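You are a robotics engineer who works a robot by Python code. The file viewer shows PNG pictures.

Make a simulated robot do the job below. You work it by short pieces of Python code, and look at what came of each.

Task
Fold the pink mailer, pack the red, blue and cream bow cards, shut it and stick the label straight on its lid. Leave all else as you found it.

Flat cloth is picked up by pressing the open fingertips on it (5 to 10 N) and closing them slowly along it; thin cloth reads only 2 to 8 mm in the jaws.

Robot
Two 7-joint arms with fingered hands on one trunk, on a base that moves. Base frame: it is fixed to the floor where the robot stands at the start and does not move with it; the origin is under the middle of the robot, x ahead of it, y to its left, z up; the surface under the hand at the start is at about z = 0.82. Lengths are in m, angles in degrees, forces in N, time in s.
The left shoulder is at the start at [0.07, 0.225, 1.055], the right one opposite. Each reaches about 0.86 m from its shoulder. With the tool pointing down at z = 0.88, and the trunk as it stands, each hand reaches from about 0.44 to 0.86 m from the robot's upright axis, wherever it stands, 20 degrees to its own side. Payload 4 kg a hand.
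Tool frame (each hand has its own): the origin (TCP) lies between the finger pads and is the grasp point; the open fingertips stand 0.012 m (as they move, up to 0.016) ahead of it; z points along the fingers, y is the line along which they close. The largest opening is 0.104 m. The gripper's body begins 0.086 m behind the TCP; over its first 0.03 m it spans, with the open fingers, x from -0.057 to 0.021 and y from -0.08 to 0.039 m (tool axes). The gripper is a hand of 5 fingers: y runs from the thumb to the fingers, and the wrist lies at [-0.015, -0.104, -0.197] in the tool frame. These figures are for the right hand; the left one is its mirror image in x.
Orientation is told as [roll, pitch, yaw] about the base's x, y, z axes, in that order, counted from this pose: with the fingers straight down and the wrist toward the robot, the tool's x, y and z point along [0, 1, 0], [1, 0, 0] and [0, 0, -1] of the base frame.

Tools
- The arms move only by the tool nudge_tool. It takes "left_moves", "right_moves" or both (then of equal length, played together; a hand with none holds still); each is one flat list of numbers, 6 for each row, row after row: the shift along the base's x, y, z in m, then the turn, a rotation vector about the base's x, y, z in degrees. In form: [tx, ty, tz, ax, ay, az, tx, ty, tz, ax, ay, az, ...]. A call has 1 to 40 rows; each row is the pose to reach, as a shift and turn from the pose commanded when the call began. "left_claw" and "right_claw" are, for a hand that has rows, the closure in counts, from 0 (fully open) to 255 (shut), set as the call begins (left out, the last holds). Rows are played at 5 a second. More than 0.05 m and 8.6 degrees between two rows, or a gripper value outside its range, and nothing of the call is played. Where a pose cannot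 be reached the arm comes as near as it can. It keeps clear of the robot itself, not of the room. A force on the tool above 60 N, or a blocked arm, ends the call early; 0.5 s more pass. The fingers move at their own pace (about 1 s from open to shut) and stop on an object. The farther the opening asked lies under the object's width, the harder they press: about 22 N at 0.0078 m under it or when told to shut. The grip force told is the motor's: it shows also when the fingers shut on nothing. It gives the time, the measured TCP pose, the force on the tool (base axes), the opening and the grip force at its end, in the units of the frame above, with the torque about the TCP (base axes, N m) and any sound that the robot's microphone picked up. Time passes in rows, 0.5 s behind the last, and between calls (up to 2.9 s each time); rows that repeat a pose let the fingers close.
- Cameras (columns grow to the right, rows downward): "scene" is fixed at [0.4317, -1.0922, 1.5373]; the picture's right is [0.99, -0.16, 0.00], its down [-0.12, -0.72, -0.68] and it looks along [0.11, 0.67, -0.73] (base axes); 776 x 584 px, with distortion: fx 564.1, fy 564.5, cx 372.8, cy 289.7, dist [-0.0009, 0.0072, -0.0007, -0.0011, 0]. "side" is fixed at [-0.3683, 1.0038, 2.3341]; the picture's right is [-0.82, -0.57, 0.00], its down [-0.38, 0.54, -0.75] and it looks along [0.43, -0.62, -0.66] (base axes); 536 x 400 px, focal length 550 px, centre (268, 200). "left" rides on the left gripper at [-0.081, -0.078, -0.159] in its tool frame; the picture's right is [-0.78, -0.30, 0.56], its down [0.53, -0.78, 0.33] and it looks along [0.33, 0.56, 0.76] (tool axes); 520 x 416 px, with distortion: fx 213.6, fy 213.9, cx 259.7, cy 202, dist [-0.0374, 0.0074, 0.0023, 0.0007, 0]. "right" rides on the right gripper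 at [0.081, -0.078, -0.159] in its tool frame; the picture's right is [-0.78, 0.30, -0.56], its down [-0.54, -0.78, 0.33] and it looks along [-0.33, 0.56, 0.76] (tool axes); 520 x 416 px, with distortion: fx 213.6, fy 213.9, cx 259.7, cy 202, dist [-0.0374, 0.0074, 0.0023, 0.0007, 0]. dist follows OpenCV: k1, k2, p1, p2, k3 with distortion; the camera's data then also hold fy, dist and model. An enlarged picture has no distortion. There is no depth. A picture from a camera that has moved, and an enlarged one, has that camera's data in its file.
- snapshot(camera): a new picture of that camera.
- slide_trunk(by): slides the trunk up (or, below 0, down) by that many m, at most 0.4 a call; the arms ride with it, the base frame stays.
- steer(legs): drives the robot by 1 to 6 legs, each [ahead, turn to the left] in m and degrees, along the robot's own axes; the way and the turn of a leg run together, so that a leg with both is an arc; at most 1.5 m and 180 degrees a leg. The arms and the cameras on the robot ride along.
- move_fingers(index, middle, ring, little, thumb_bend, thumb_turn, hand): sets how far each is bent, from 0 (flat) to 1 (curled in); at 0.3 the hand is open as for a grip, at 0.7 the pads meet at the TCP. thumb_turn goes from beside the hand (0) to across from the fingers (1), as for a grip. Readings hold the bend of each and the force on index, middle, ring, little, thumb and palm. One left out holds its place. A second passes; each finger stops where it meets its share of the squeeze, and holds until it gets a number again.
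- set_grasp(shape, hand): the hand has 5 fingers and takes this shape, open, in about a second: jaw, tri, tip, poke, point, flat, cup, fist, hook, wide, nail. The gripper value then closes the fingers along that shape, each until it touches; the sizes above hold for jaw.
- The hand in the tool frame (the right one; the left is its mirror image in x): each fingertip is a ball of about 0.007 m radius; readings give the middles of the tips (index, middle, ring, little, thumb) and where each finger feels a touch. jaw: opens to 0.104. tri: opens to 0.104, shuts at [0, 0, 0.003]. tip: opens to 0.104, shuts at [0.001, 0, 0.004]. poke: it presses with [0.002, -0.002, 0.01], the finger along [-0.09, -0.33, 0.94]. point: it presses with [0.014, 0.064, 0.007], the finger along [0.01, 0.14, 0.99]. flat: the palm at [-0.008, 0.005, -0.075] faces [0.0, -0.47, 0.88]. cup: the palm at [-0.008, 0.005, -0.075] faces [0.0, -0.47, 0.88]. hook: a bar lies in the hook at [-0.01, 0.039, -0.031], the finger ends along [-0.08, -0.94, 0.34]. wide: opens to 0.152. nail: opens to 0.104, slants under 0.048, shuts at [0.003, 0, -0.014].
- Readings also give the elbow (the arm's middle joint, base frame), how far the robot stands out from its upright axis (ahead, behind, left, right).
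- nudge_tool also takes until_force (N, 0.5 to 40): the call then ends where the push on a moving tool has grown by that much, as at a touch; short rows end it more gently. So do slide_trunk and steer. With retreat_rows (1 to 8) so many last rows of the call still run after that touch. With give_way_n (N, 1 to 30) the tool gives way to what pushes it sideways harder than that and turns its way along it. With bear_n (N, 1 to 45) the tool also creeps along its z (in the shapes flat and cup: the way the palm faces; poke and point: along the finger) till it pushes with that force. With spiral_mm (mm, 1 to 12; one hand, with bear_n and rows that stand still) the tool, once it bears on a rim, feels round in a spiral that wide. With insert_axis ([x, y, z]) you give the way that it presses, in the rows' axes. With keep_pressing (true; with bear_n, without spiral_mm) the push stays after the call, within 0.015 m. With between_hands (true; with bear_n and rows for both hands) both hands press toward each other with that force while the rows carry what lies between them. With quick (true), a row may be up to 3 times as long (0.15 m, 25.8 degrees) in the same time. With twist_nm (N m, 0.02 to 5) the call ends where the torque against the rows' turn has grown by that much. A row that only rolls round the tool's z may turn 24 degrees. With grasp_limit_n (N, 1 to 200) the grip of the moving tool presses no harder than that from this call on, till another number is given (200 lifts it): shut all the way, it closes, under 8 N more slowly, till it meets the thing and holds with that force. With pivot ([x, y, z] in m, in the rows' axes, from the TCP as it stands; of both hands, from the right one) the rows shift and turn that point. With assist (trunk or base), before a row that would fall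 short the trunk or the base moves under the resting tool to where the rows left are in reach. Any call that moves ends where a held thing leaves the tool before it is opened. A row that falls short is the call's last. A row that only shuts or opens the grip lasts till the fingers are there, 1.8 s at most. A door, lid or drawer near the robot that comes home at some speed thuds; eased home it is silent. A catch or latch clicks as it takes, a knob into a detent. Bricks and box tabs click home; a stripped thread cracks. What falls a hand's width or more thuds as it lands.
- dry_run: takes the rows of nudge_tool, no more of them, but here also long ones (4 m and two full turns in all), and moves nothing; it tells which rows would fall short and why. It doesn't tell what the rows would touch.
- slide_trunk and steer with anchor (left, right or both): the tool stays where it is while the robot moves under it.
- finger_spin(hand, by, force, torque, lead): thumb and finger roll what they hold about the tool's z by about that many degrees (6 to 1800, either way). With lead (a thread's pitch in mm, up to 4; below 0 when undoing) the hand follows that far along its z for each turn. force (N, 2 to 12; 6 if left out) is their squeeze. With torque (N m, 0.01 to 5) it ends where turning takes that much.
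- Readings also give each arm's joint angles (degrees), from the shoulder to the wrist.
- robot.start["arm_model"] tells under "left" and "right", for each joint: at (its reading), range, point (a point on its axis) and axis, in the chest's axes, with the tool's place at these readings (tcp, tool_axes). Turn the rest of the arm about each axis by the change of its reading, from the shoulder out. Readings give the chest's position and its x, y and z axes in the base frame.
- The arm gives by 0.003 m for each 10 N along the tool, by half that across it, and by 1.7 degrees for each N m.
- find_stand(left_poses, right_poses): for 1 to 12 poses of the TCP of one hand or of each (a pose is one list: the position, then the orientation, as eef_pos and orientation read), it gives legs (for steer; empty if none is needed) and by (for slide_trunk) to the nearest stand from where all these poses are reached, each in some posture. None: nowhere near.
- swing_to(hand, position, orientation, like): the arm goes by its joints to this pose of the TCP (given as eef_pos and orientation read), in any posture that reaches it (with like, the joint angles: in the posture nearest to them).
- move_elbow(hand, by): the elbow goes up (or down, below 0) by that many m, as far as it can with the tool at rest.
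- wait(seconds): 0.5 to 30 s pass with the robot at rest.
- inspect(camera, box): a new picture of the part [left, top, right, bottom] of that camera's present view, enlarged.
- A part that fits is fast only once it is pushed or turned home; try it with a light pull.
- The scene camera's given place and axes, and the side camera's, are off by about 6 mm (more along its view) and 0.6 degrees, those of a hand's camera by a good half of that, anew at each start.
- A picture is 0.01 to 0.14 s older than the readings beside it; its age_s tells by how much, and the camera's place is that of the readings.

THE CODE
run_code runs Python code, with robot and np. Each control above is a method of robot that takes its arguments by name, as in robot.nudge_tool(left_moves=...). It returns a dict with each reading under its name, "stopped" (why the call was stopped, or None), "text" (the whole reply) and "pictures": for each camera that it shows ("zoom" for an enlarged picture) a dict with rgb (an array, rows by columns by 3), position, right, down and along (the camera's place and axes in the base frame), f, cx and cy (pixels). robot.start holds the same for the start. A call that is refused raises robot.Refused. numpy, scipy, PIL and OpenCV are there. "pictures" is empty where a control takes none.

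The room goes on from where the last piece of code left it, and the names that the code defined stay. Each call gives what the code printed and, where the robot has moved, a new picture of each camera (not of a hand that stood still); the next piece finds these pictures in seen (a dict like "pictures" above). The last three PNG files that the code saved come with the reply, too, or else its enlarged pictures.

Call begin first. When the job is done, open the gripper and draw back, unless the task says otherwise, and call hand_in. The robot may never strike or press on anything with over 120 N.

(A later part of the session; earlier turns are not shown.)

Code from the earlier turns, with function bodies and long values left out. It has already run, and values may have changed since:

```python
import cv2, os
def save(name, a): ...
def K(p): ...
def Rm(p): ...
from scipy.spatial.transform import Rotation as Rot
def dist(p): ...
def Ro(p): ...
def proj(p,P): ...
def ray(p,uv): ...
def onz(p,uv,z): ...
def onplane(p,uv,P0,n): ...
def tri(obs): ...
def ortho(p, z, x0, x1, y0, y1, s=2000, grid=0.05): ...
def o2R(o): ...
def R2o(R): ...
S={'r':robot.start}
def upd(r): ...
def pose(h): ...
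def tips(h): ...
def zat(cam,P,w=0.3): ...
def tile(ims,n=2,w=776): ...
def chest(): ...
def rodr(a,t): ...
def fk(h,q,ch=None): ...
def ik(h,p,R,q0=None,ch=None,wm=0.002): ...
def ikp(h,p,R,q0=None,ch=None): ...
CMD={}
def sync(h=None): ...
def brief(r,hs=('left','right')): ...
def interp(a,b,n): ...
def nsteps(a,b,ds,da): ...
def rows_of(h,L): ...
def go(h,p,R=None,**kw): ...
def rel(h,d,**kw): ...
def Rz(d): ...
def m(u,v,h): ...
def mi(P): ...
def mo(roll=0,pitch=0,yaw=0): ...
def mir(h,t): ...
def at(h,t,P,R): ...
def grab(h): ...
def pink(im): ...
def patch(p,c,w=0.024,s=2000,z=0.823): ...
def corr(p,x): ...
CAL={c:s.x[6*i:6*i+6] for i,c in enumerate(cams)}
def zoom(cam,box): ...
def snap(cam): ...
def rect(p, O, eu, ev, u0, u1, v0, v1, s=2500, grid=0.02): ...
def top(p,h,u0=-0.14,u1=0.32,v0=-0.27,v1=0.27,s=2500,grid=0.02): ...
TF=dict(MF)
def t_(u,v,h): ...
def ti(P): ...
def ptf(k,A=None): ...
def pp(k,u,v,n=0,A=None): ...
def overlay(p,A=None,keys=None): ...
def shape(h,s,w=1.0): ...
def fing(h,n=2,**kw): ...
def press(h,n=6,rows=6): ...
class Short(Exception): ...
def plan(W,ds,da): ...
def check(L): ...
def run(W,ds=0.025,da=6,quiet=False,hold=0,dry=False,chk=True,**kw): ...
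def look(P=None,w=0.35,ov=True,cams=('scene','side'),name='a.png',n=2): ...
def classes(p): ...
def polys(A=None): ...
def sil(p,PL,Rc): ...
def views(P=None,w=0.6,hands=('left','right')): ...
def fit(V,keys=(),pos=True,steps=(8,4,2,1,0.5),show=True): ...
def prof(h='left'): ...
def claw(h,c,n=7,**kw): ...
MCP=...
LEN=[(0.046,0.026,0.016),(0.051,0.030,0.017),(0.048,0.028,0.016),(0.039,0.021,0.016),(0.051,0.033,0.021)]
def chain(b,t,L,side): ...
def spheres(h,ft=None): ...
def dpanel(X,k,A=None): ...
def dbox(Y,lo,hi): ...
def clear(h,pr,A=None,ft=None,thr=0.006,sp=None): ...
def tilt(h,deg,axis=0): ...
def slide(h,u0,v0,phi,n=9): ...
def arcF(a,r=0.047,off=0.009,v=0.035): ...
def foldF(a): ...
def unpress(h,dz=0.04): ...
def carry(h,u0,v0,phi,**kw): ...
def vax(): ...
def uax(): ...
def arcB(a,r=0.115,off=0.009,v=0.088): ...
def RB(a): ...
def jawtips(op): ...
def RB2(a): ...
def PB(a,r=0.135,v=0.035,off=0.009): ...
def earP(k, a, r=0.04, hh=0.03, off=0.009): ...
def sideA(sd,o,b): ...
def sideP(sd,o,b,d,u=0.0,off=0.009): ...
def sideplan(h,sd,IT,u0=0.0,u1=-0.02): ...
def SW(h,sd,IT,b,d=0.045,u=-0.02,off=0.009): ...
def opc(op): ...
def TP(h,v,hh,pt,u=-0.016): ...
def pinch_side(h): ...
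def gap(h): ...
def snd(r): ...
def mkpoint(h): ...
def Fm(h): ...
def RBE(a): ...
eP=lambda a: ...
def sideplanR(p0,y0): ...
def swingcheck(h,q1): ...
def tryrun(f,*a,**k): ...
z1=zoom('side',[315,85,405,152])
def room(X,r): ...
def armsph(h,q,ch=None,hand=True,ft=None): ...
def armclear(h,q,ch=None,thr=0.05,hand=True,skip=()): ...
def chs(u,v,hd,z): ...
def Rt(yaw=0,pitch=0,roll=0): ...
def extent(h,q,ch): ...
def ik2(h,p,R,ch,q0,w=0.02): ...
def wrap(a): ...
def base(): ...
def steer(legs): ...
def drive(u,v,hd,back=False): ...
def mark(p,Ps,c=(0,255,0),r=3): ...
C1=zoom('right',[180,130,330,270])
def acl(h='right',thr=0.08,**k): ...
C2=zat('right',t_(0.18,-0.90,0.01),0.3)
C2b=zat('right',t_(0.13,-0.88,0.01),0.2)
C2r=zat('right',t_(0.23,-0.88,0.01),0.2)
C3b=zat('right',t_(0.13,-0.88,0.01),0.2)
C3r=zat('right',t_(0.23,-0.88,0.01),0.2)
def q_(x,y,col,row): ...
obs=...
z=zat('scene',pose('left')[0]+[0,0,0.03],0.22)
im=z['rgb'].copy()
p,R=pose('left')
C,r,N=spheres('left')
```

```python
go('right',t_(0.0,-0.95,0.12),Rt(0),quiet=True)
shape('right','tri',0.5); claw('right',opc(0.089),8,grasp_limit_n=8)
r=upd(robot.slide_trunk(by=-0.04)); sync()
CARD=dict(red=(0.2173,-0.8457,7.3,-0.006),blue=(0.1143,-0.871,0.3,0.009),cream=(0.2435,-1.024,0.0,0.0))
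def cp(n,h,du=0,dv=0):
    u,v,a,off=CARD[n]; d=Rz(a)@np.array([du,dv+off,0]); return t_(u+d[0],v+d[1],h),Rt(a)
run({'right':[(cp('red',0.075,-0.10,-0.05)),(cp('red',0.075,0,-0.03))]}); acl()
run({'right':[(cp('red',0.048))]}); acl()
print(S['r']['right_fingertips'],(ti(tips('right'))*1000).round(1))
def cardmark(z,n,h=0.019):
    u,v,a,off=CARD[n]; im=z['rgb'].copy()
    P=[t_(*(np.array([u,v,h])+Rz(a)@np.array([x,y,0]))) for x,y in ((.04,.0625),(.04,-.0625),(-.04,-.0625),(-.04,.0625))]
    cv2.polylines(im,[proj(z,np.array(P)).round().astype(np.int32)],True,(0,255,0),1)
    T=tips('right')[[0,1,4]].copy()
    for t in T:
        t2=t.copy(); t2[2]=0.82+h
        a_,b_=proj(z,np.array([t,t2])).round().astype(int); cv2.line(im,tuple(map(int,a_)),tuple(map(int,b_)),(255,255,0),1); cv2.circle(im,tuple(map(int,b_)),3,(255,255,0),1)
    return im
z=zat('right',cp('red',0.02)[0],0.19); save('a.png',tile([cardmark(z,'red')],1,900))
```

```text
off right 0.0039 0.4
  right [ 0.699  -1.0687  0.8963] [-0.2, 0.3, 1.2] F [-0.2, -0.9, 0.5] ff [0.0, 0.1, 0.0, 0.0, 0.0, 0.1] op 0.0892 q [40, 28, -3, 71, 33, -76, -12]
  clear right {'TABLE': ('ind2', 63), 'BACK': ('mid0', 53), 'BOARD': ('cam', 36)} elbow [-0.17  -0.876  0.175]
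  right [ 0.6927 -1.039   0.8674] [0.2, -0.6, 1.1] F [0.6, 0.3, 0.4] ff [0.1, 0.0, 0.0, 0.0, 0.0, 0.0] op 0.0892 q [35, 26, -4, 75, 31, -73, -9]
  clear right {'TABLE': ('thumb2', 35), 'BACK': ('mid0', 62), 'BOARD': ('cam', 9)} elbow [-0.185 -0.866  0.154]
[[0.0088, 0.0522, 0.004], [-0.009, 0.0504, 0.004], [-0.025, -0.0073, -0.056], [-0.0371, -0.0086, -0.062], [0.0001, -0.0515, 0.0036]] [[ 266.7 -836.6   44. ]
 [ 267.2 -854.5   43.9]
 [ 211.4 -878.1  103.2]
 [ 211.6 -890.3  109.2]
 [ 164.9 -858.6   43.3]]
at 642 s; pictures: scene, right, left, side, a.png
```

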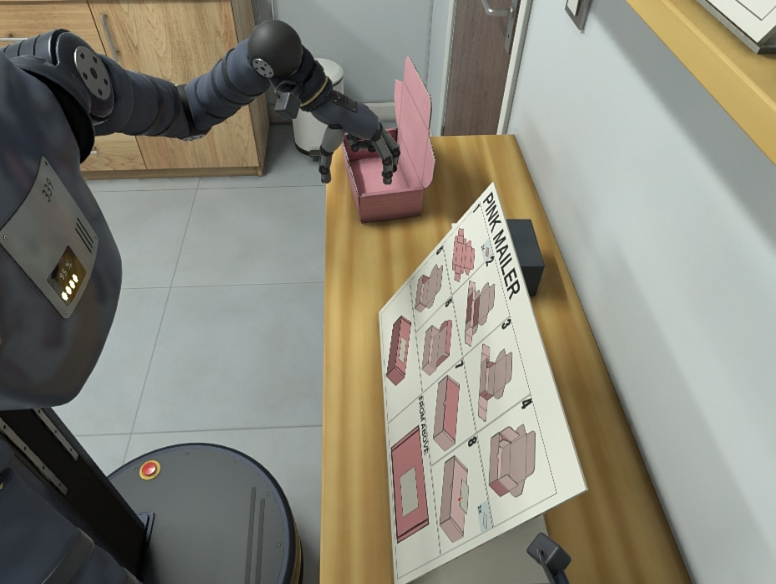

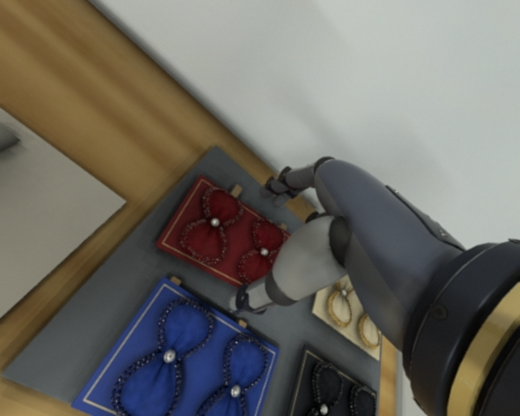

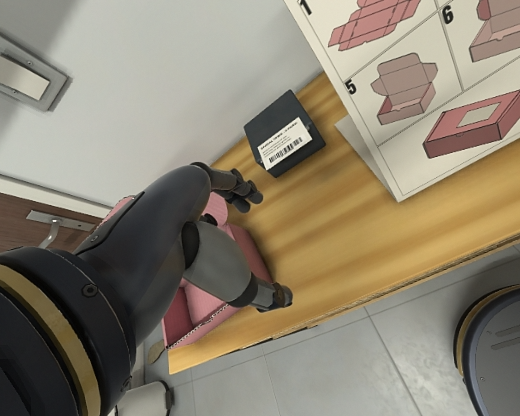

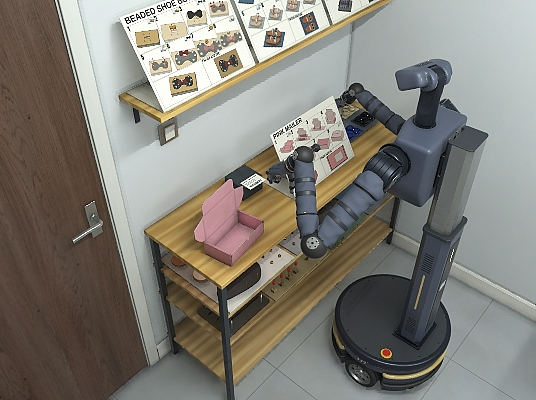

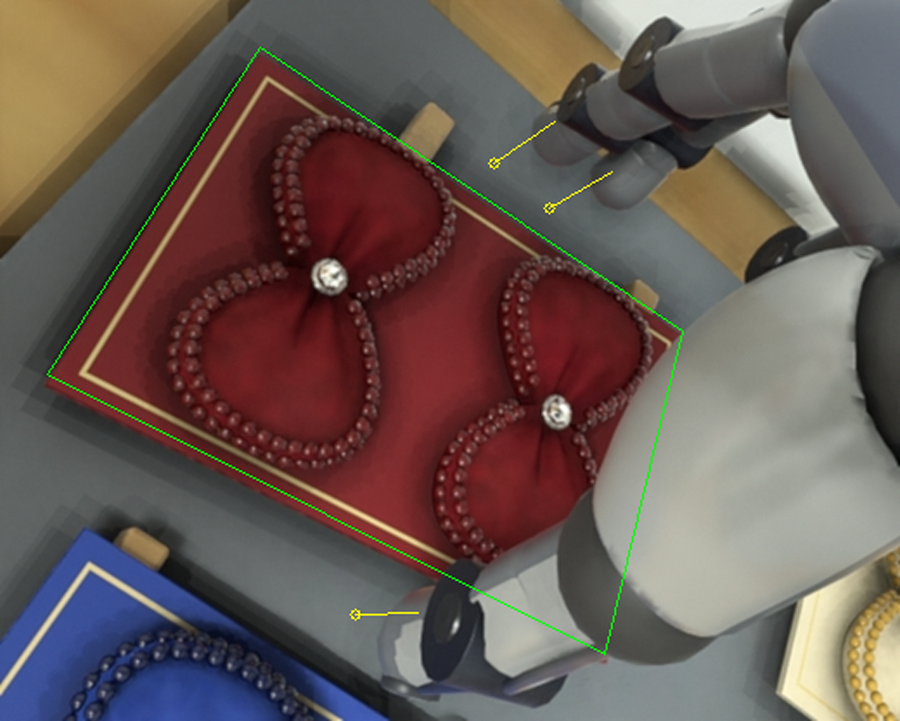

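```python
print(CAL)
raw=robot.inspect(camera='right',box=[200,150,330,330])['pictures']['zoom']
print({k:v for k,v in raw.items() if k!='rgb'}); print({k:v for k,v in seen['right'].items() if k!='rgb'})
T=tips('right')[[0,1,4]]
def balls(p,im,T,c,r=0.0075):
    for X in T:
        uv=proj(p,X)[0]; d=np.linalg.norm(X-np.array(p['position'])); cv2.circle(im,(int(round(uv[0])),int(round(uv[1]))),int(r*p['f']/d),c,1)
im=raw['rgb'].copy(); balls(raw,im,T,(255,0,0)); balls(corr(raw,CAL['right']),im,T,(0,255,0))
zs=zat('side',cp('red',0.02)[0]+[0,-0.08,0],0.3); im2=zs['rgb'].copy(); balls(zs,im2,T,(0,255,0))
for n in ('blue','cream'):
    u,v,a,off=CARD[n]; P=[t_(*(np.array([u,v,0.019])+Rz(a)@np.array([x,y,0]))) for x,y in ((.04,.0625),(.04,-.0625),(-.04,-.0625),(-.04,.0625))]
    cv2.polylines(im2,[proj(zs,np.array(P)).round().astype(np.int32)],True,(0,255,0),1)
save('a.png',tile([im,im2],2,800))
```

```text
{'left': array([ 0.0007,  0.002 , -0.0022, -0.0018,  0.0004,  0.0039]), 'right': array([-0.0005,  0.0035,  0.0032, -0.0048, -0.002 , -0.    ]), 'scene': array([-0.0012, -0.0016,  0.0028,  0.0054,  0.003 ,  0.0052]), 'side': array([ 0.001 , -0.0012,  0.0034, -0.0021,  0.0009, -0.0003])}
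{'position': array([ 0.6088, -0.9611,  1.026 ]), 'right': array([ 0.3058, -0.7727,  0.5563]), 'down': array([-0.7635, -0.5481, -0.3416]), 'along': array([ 0.5689, -0.3202, -0.7575]), 'f': 490.7, 'cx': 247.7, 'cy': 120.3, 'age_s': 0.034}
{'position': array([ 0.6088, -0.9611,  1.026 ]), 'right': array([ 0.3058, -0.7727,  0.5563]), 'down': array([-0.7635, -0.5481, -0.3416]), 'along': array([ 0.5689, -0.3202, -0.7575]), 'f': 213.6, 'cx': 259.7, 'cy': 202.0, 'fy': 213.9, 'dist': array([-0.0374,  0.0074,  0.0023,  0.0007,  0.    ]), 'model': 'radial', 'age_s': 0.034}
at 642 s; pictures: a.png
```

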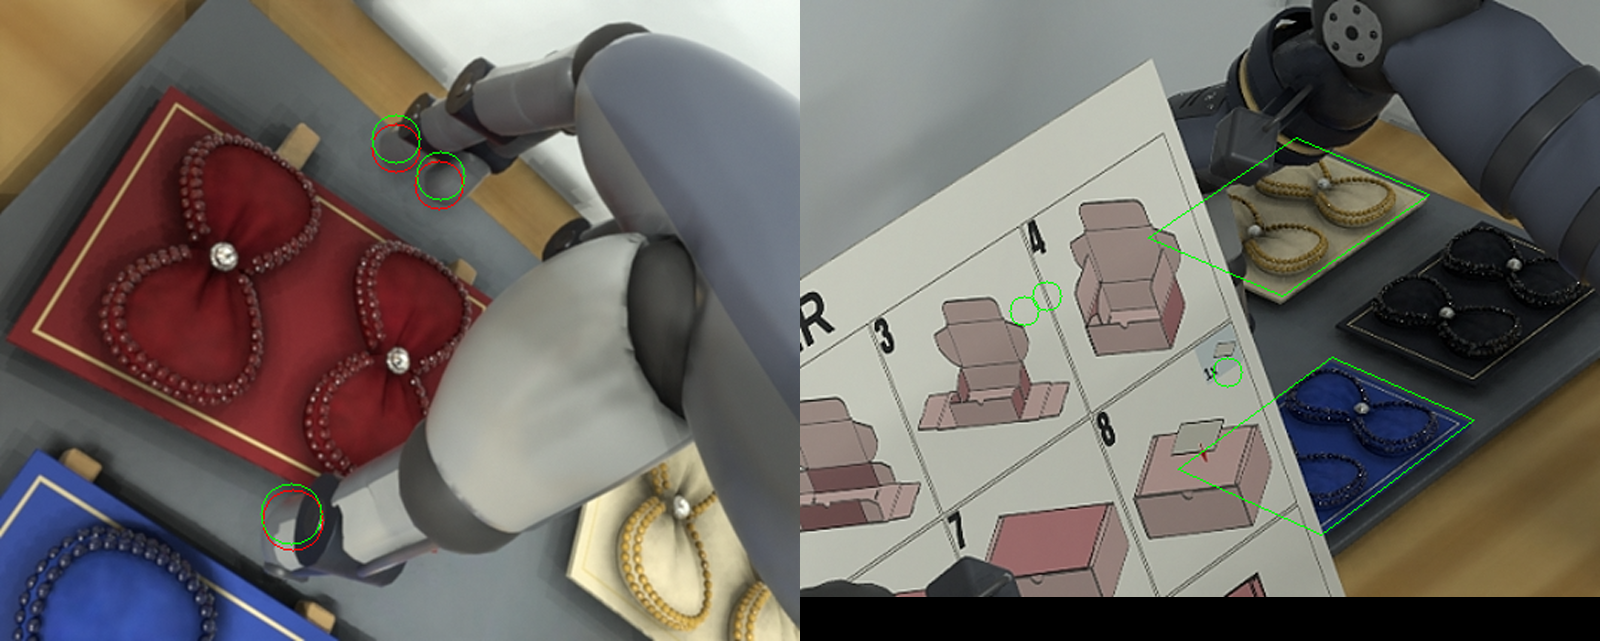

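```python
upd(robot.wait(seconds=0.5)); print(S['r']['right_fingertips'],S['r']['left_fingertips'],S['r']['right_bend'])
ims=[]
for h,box in (('right',[195,265,285,337]),('left',[235,260,325,332]),('right',[235,145,325,217]),('left',[195,150,285,222])):
    raw=robot.inspect(camera=h,box=box)['pictures']['zoom']; T=tips(h)[[0,1,4]]
    im=raw['rgb'].copy(); balls(raw,im,T,(255,0,0)); balls(corr(raw,CAL[h]),im,T,(0,255,0)); ims.append(im)
save('a.png',tile(ims,2,700))
```

```text
[[0.0088, 0.0522, 0.004], [-0.009, 0.0504, 0.004], [-0.025, -0.0073, -0.056], [-0.0371, -0.0086, -0.062], [0.0001, -0.0515, 0.0036]] [[-0.008, 0.0473, 0.0034], [0.0086, 0.0468, 0.0047], [0.0245, -0.0068, -0.0553], [0.0362, -0.0077, -0.0612], [0.0003, -0.0487, 0.0029]] [0.35, 0.36, 0.95, 0.96, 0.36, 0.98]
at 642 s; pictures: scene, side, a.png
```

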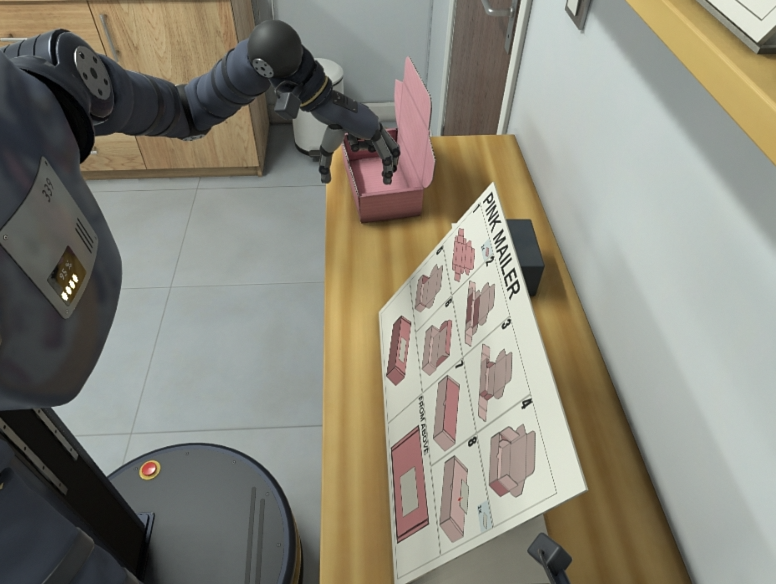

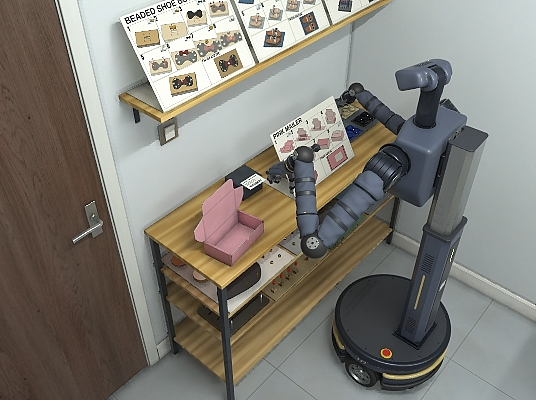

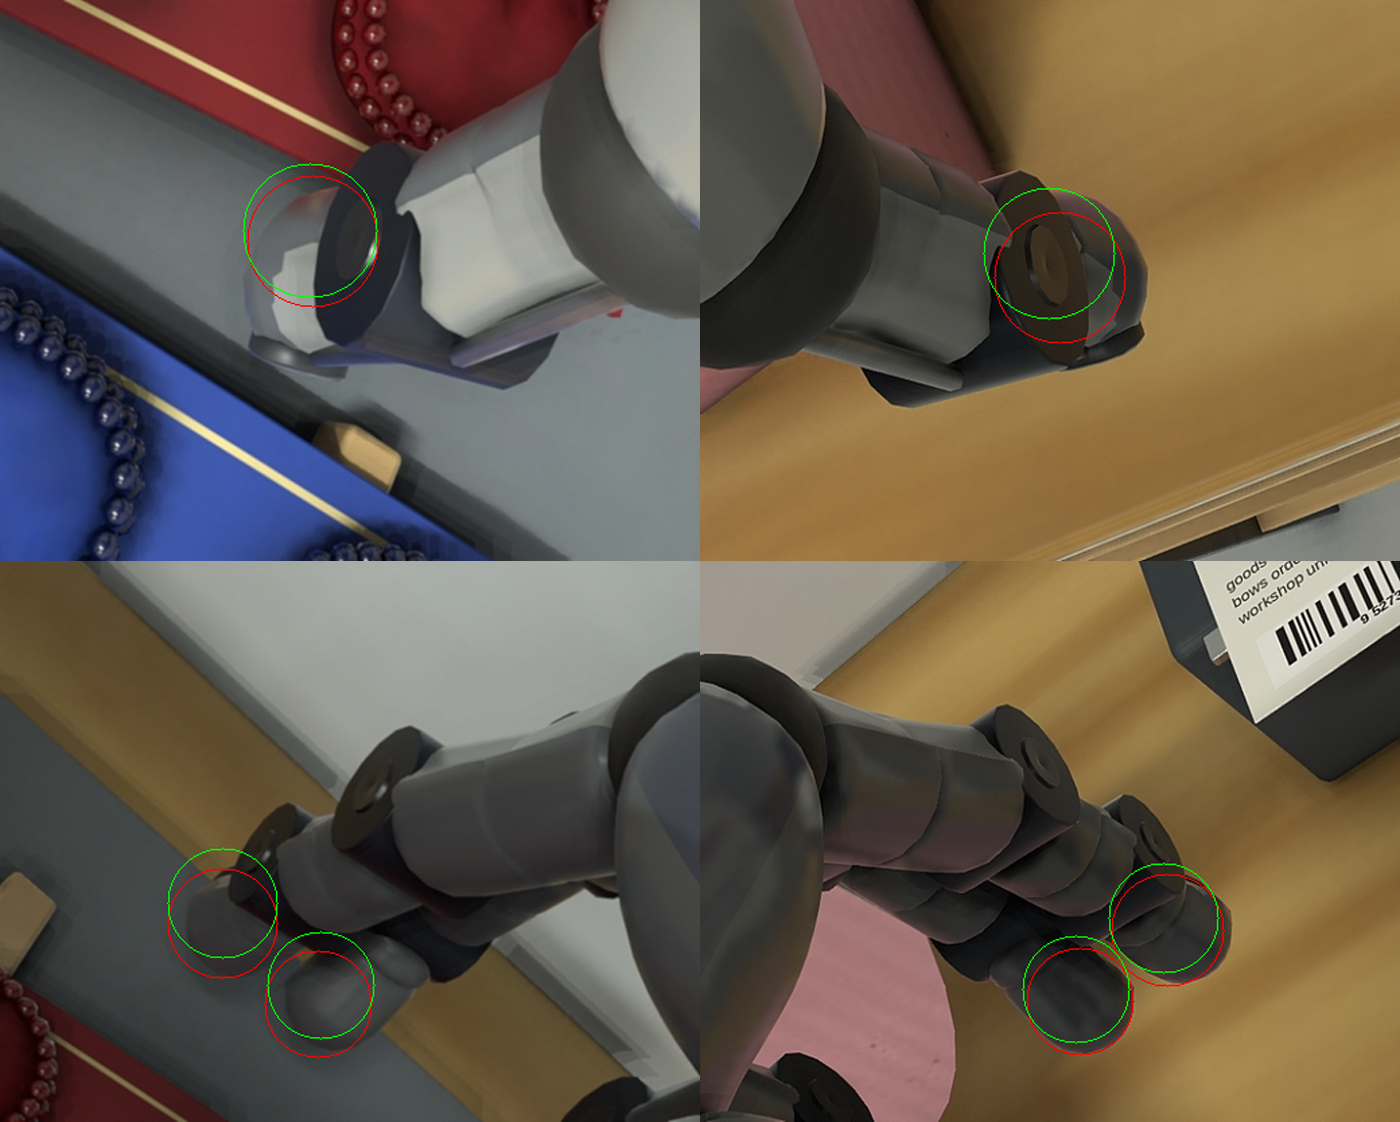

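```python
def settle(h,p,R,n=2,tol=0.0008):
    # closed-loop: nudge by the measured error
    for i in range(n):
        me=pose(h); d=np.array(p)-me[0]; a=Rot.from_matrix(R@me[1].T).as_rotvec(degrees=True)
        if np.linalg.norm(d)<tol and np.linalg.norm(a)<0.7: break
        if np.linalg.norm(a)<0.7: a=np.zeros(3)
        upd(robot.nudge_tool(**{h+'_moves':[float(x) for x in np.r_[d,a]]*3}))
    CMD[h]=pose(h); print('  settled',((pose(h)[0]-p)*1000).round(1))
p,R=cp('red',0.036,0.0015); go('right',p,R,quiet=True); settle('right',p,R)
r=tryrun(rel,'right',[0,0,-0.022],ds=0.003,until_force=1.5)
print((ti(tips('right'))*1000).round(1),(ti(pose('right')[0])*1000).round(1))
z=zat('right',cp('red',0.02)[0],0.19); save('a.png',tile([z['rgb']],1,900))
```

```text
settled [ 1.2 -1.   1.4]
STOPPED: stopped in row 8 (right hand): the force on the tool changed by as much as was asked; the commanded pose now lies on the row's line, as far along as the tool got
  right [ 0.6969 -1.0392  0.8393] [-0.2, 0.0, 0.6] F [-0.8, 0.1, 0.9] ff [0.0, 0.6, 0.0, 0.0, 0.0, 0.0] op 0.0892 q [35, 25, -5, 70, 30, -69, -10]
[[ 271.  -836.9   15.3]
 [ 271.3 -854.7   15.3]
 [ 215.9 -877.4   75.4]
 [ 216.1 -889.5   81.4]
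 [ 168.2 -858.1   16.3]] [ 220.2 -851.9   19.3]
at 646 s; pictures: scene, right, side, a.png
```

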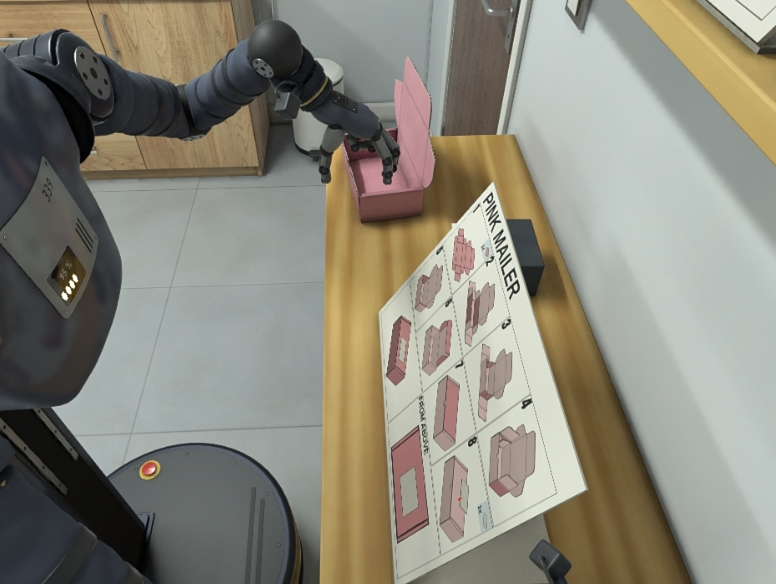

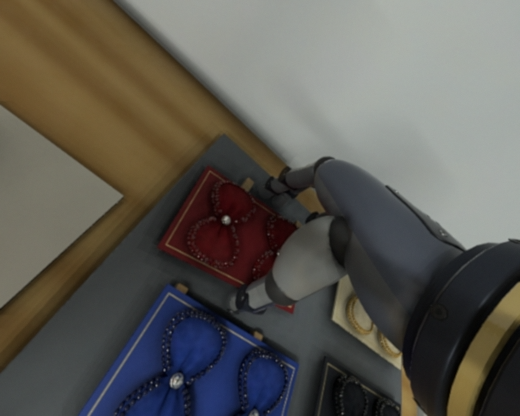

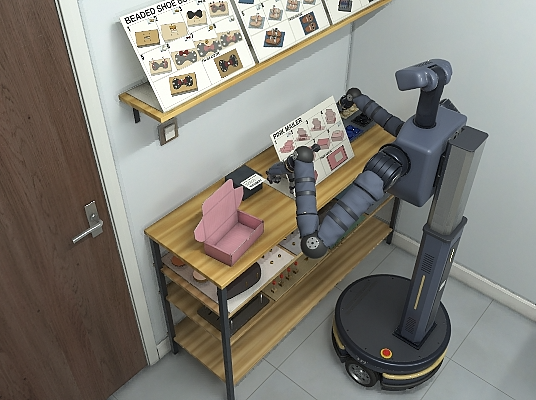

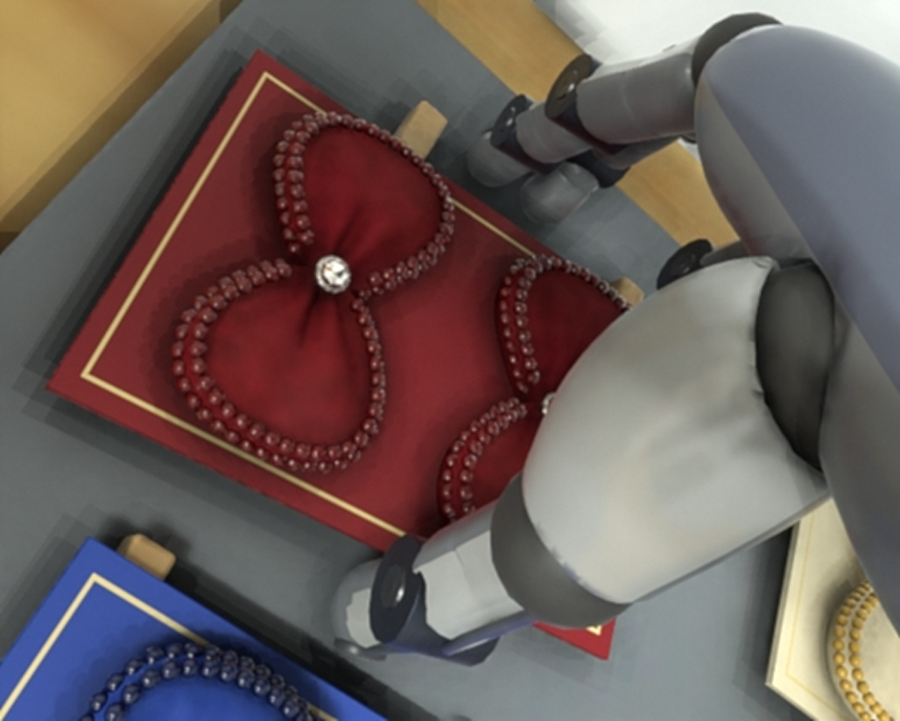

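```python
def fst(h='right'):
    r=S['r']; print('  op',r[h+'_opening'],'grip',r[h+'_grasp_force'],'ff',r[h+'_finger forces'],'F',r[h+'_wrist_force'],[l for l in r['text'].split('\n') if 'touch' in l or 'sound' in l])
rel('right',[-0.001,0,0.0013],quiet=True); print((ti(pose('right')[0])*1000).round(1))
r=claw('right',opc(0.066),10,grasp_limit_n=7); fst(); print(r['stopped'])
za=zat('right',cp('red',0.02)[0],0.19)
r=tryrun(rel,'right',[0,0,0.016],ds=0.004); fst()
zb=zat('right',cp('red',0.036)[0],0.19); save('a.png',tile([za,zb],2,800))
```

```text
[ 219.9 -852.4   22.3]
  op 0.0766 grip 7.2 ff [2.0, 4.6, 0.0, 0.0, 5.9, 0.0] F [0.7, -0.4, 1.5] ['right_touch: [[0.0087, 0.0399, 0.0042], [-0.0095, 0.0401, 0.0027], -, -, [0.0002, -0.0401, 0.0046]]']
None
STOPPED: stopped in row 4 (right hand): the held thing left the tool; the commanded pose is now the measured one
  right [ 0.6965 -1.0381  0.8535] [-0.2, 0.1, 0.6] F [-0.4, -0.5, -0.6] ff [0.0, 0.0, 0.0, 0.1, 0.0, 0.0] op 0.0678 q [36, 25, -5, 72, 30, -71, -9]
short: stopped
  op 0.0678 grip 0.0 ff [0.0, 0.0, 0.0, 0.1, 0.0, 0.0] F [-0.4, -0.5, -0.6] []
at 651 s; pictures: scene, right, side, a.png
```

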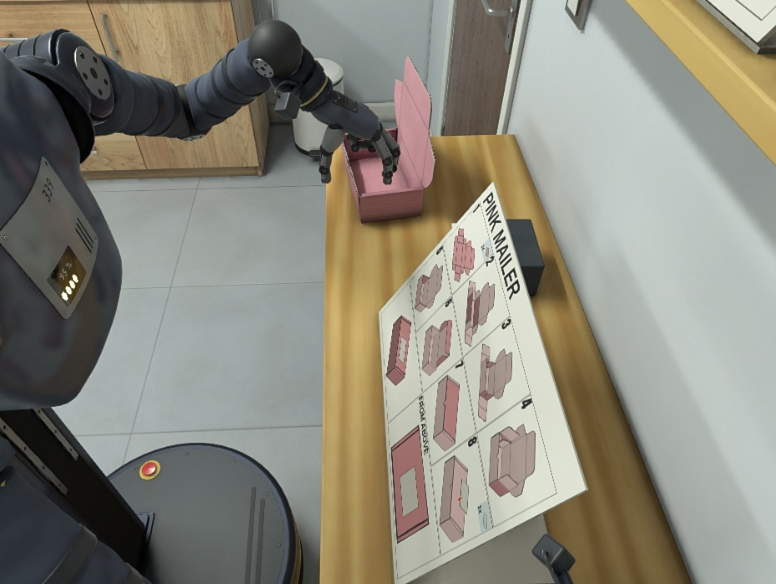

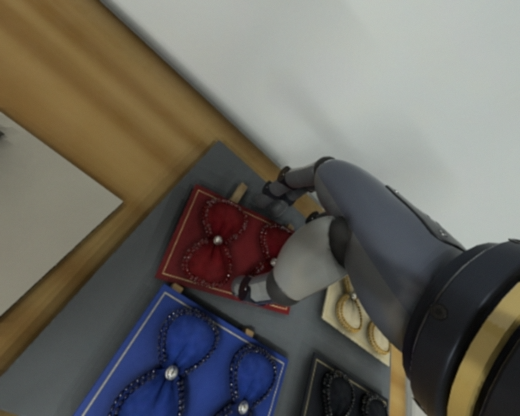

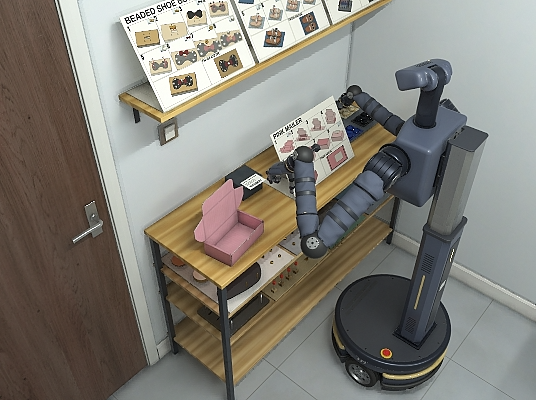

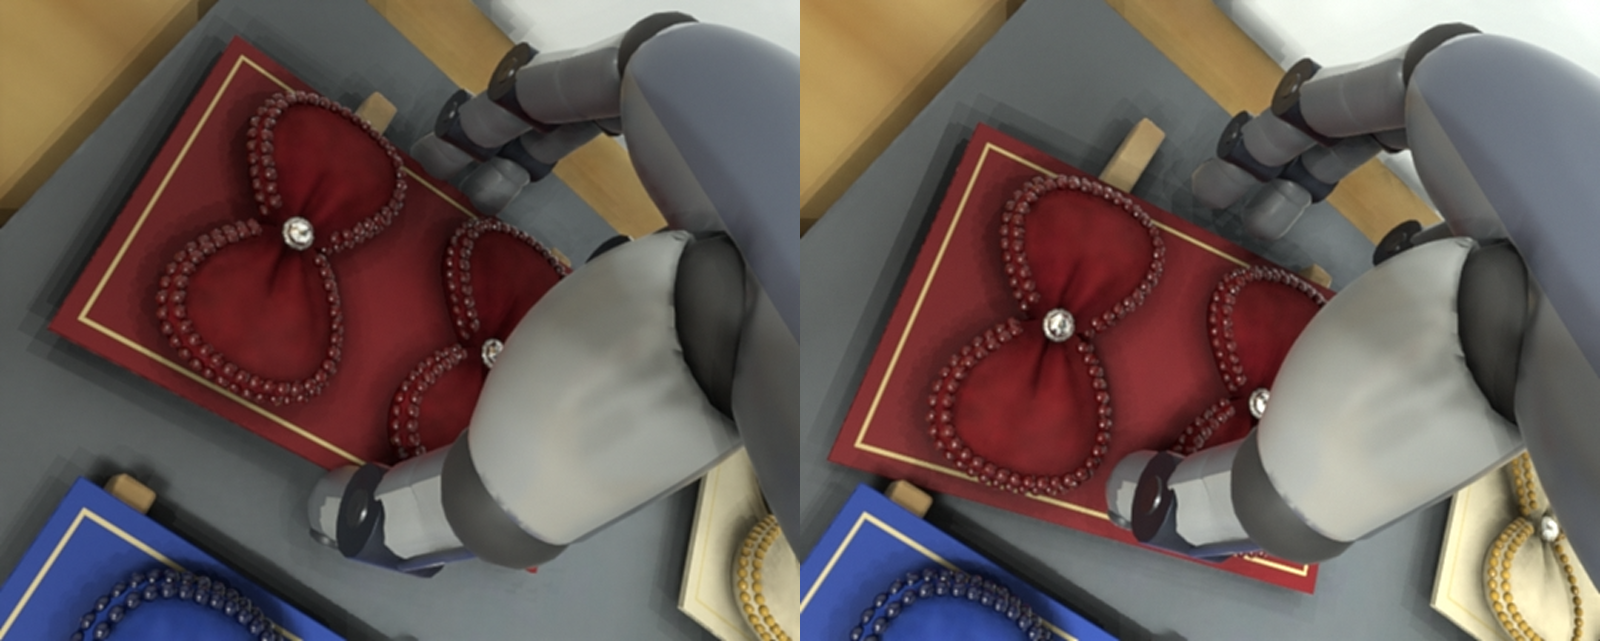

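```python
sync(); run({'right':[(CMD['right'][0]+[0,0,0.02],None),cp('red',0.075,-0.02,-0.06)]}); acl()
def tortho(p,h,u0,u1,v0,v1,s=3500,grid=0.02):
    W=int((v1-v0)*s); H=int((u1-u0)*s); a,b=np.meshgrid(np.arange(W),np.arange(H))
    Q=np.stack([u1-b/s,v1-a/s,np.full(a.shape,h)],-1).reshape(-1,3); P=np.r_[TF['o'],TF['z']]+Q@Rz(TF['th']).T
    uv=proj(p,P).astype(np.float32).reshape(H,W,2); im=cv2.remap(p['rgb'],uv[...,0],uv[...,1],cv2.INTER_CUBIC)
    for u in np.arange(np.ceil(u0/grid)*grid,u1,grid):
        y=int(round((u1-u)*s)); cv2.putText(im,'%.0f'%(u*1000),(0,y+4),0,0.4,(255,255,0),1)
        for v in np.arange(np.ceil(v0/grid)*grid,v1,grid): cv2.drawMarker(im,(int(round((v1-v)*s)),y),(0,255,255),cv2.MARKER_CROSS,5,1)
    for v in np.arange(np.ceil(v0/grid)*grid,v1,grid): cv2.putText(im,'%.0f'%(v*1000),(int(round((v1-v)*s))-18,10),0,0.4,(255,255,0),1)
    return im
z=zat('right',t_(0.19,-0.86,0.02),0.26); save('a.png',tortho(z,0.019,0.06,0.31,-0.99,-0.75))
```

```text
right [ 0.6738 -1.1005  0.894 ] [-0.1, 0.0, 1.2] F [-0.9, 0.3, 0.4] ff [0.0, 0.1, 0.0, 0.1, 0.1, 0.0] op 0.0682 q [37, 32, -1, 72, 37, -76, -15]
  clear right {'TABLE': ('mid2', 63), 'BACK': ('mid0', 73), 'BOARD': ('cam', 73)} elbow [-0.184 -0.896  0.173]
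at 652 s; pictures: scene, right, side, a.png
```

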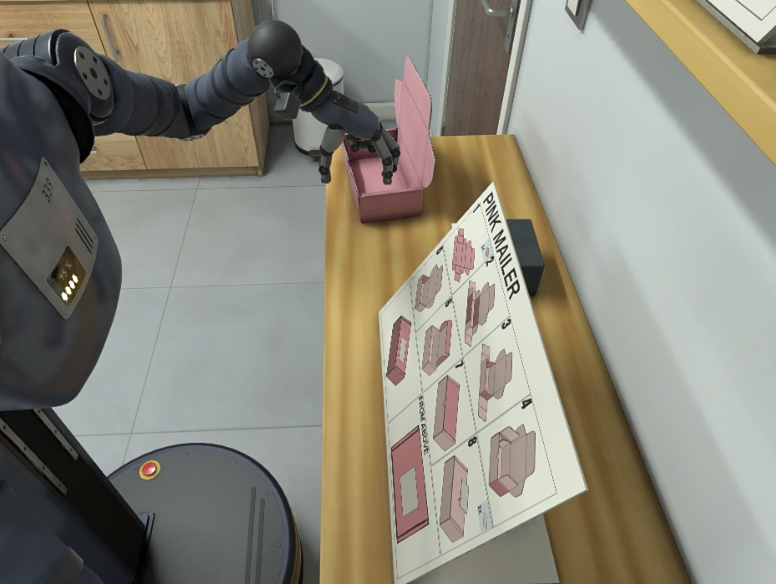

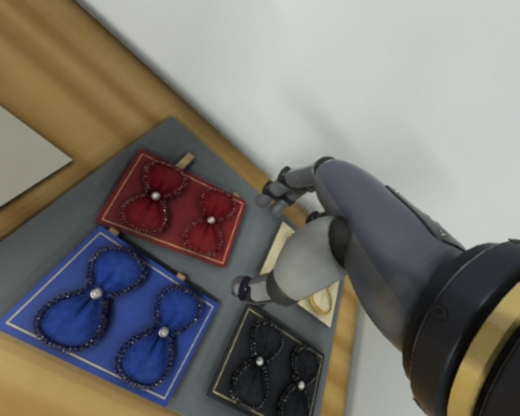

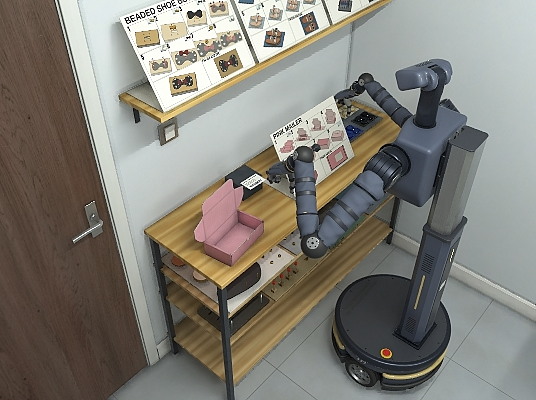

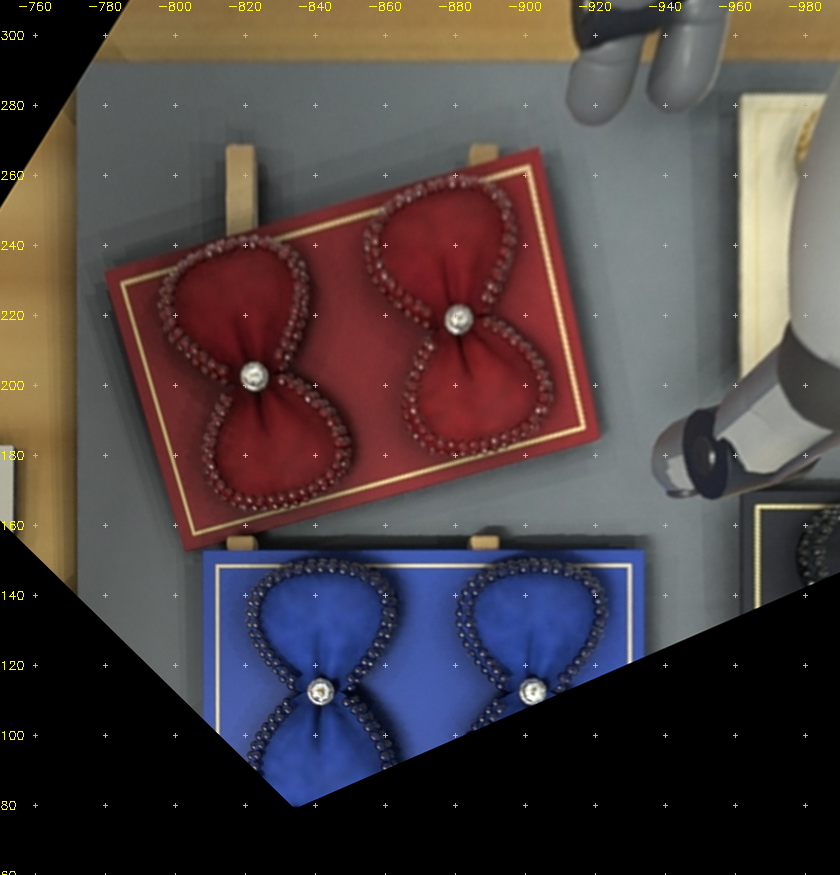

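```python
D1=zat('right',t_(0.21,-0.85,0.02),0.2)
run({'right':[(t_(0.08,-0.97,0.09),Rt(0)),(t_(0.02,-0.99,0.06),Rt(0,-15))]}); acl()
D2=zat('right',t_(0.21,-0.85,0.02),0.2)
save('a.png',tile([D1,D2],2,780))
```

```text
off right 0.0031 0.3
  right [ 0.485  -1.1546  0.8821] [0.2, -15.0, -6.6] F [-0.1, 0.8, -0.2] ff [0.1, 0.0, 0.0, 0.0, 0.0, 0.1] op 0.0682 q [-8, 30, 36, 109, 49, -66, -19]
  clear right {'TABLE': ('thumb2', 41)} elbow [-0.4   -0.902  0.107]
at 654 s; pictures: scene, right, side, a.png
```

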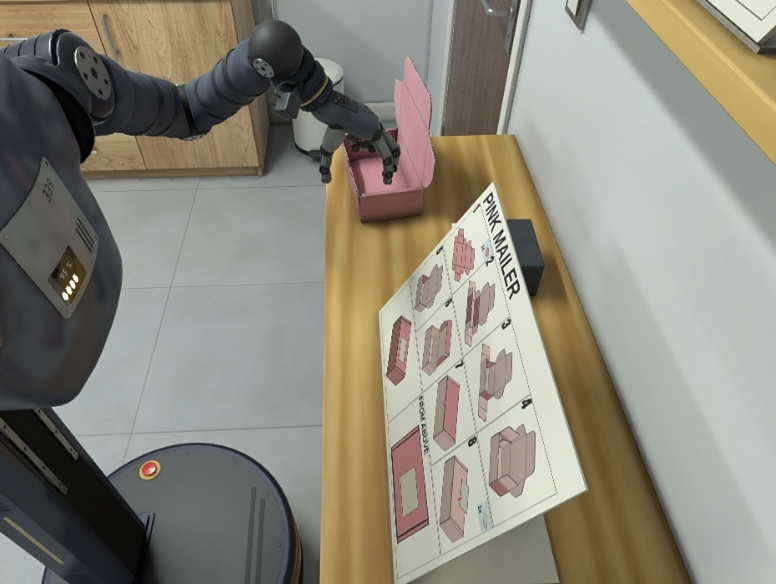

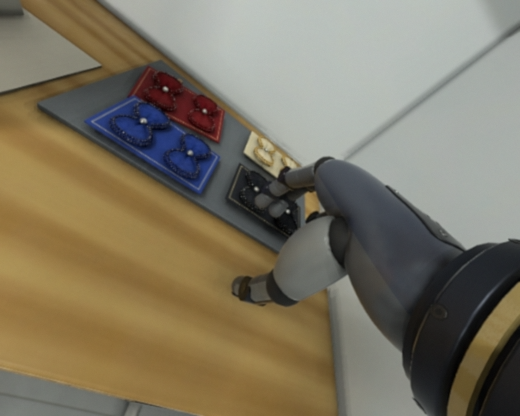

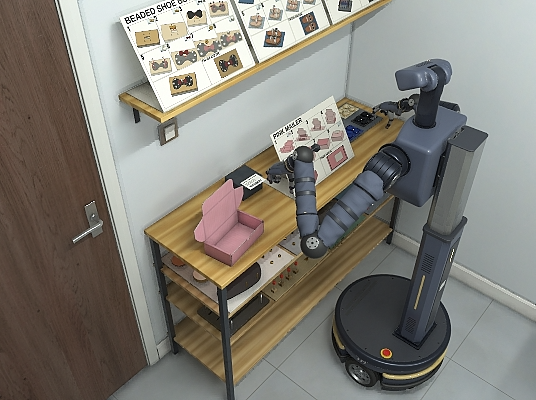

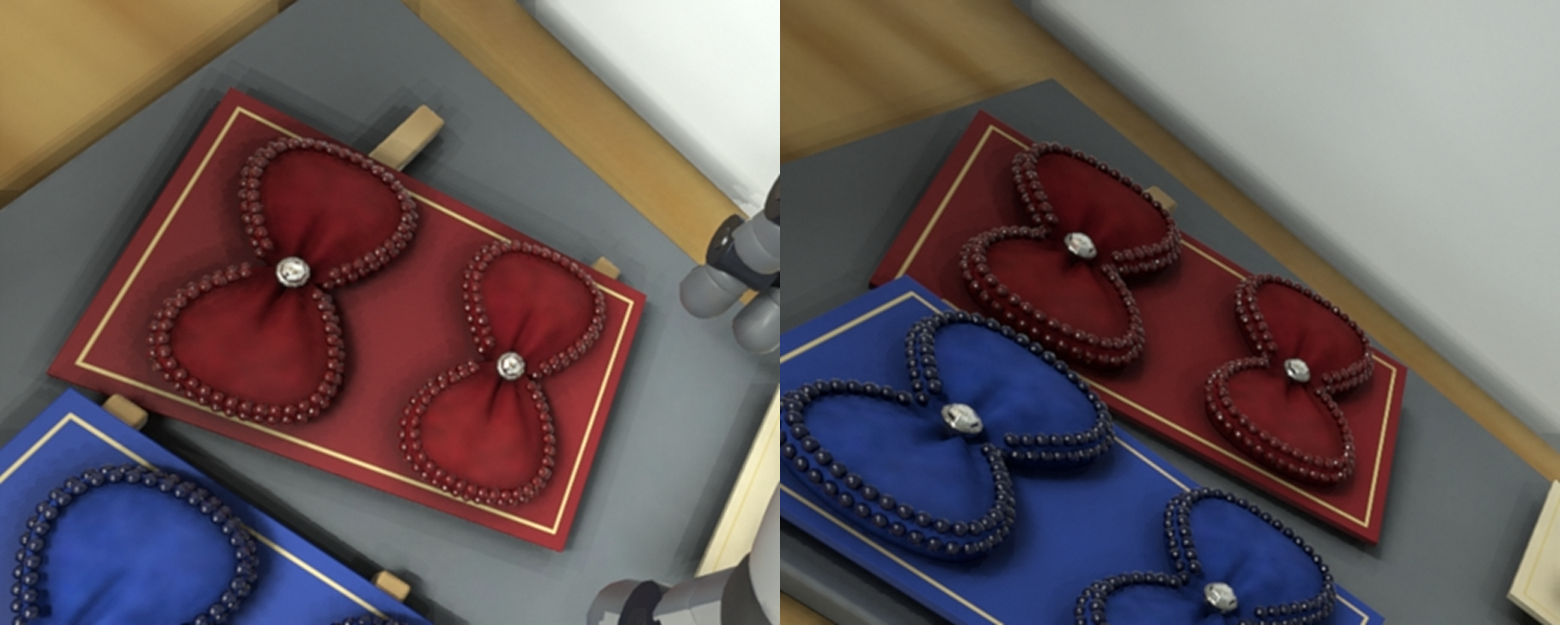

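```python
obs={'BL':[(D1,q_(232,87,0,0)),(D2,q_(979,112,1,0))],'BR':[(D1,q_(647,296,0,0)),(D2,q_(1407,368,1,0))],'FR':[(D1,q_(564,547,0,0)),(D2,q_(1380,539,1,0))],'FL':[(D1,q_(49,369,0,0)),(D2,q_(869,281,1,0))],
'kL':[(D1,q_(292,271,0,0)),(D2,q_(1080,245,1,0))],'kR':[(D1,q_(510,366,0,0)),(D2,q_(1297,370,1,0))],'blueBL':[(D1,q_(68,389,0,0)),(D2,q_(905,276,1,0))],'matBL':[(D1,q_(345,-35,0,0)),(D2,q_(1052,79,1,0))],'railcorner':[(D1,q_(423,104,0,0)),(D2,q_(1155,185,1,0))]}
for k,o in obs.items():
    X,res=tri(o); print(k,(ti(X)*1000).round(1),res)
```

```text
BL [ 231.5 -780.8   21.1] [0.0002 0.0002]
BR [ 262.3 -902.    26.8] [0.0001 0.0001]
FR [ 186.9 -922.2   17.2] [0.0002 0.0002]
FL [ 154.9 -801.1   11.6] [0.0001 0.0001]
kL [ 199.7 -823.5   26. ] [0.0002 0.0002]
kR [ 214.2 -879.7   28. ] [0.0001 0.0001]
blueBL [ 152.1 -808.5   20.3] [0.0003 0.0003]
matBL [ 294.6 -770.2   12.1] [0.0012 0.0012]
railcorner [ 268.9 -815.    18.4] [0.0003 0.0003]
at 654 s; pictures: none, as the robot has not moved
```

```python
run({'right':[(t_(0.08,-0.95,0.09),Rt(5))]},quiet=True)
shape('right','poke',1.5); print(S['r']['right_fingertips'])
PK=np.array(S['r']['right_fingertips'][0])
R=Rt(12)
run({'right':[at('right',PK,t_(0.217,-0.89,0.07),R),at('right',PK,t_(0.217,-0.850,0.05),R)]}); acl()
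p,R=at('right',PK,t_(0.217,-0.850,0.042),R); go('right',p,R,quiet=True); settle('right',p,R)
r=tryrun(rel,'right',[0,0,-0.021],ds=0.003,until_force=1.5); fst(); print((ti(tips('right'))*1000).round(1))
z=zat('right',t_(0.21,-0.85,0.02),0.2); save('a.png',tile([z],1,900))
```

```text
[[0.0024, -0.0015, 0.0041], [-0.0089, -0.0043, -0.0465], [-0.0254, -0.0071, -0.0545], [-0.0371, -0.0084, -0.0619], [0.0052, -0.0047, -0.0409]]
  right [ 0.6961 -1.0393  0.8724] [0.0, -0.3, 5.7] F [0.4, 0.5, 0.6] ff [0.1, 0.1, 0.1, 0.0, 0.0, 0.1] op 0.0003 q [38, 28, -6, 72, 36, -73, -13]
  clear right {'TABLE': ('ind2', 41), 'BOARD': ('cam', 17)} elbow [-0.178 -0.874  0.169]
  settled [-0.9  0.2  0.7]
STOPPED: stopped in row 7 (right hand): the force on the tool changed by as much as was asked; the commanded pose now lies on the row's line, as far along as the tool got
  right [ 0.6954 -1.0381  0.8507] [0.0, -0.2, 5.7] F [-0.3, -0.2, 1.1] ff [0.3, 0.1, 0.1, 0.0, 0.0, 0.1] op 0.0003 q [36, 27, -7, 70, 36, -70, -14]
  op 0.0003 grip 0.0 ff [0.3, 0.1, 0.1, 0.0, 0.0, 0.1] F [-0.3, -0.2, 1.1] ['right_touch: [[0.0044, 0.0038, 0.011], -, -, -, -]']
[[ 217.6 -847.6   26.4]
 [ 216.1 -860.6   77.2]
 [ 216.7 -877.3   85.2]
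 [ 217.9 -889.    92.6]
 [ 212.8 -846.8   71.6]]
at 665 s; pictures: scene, right, side, a.png
```

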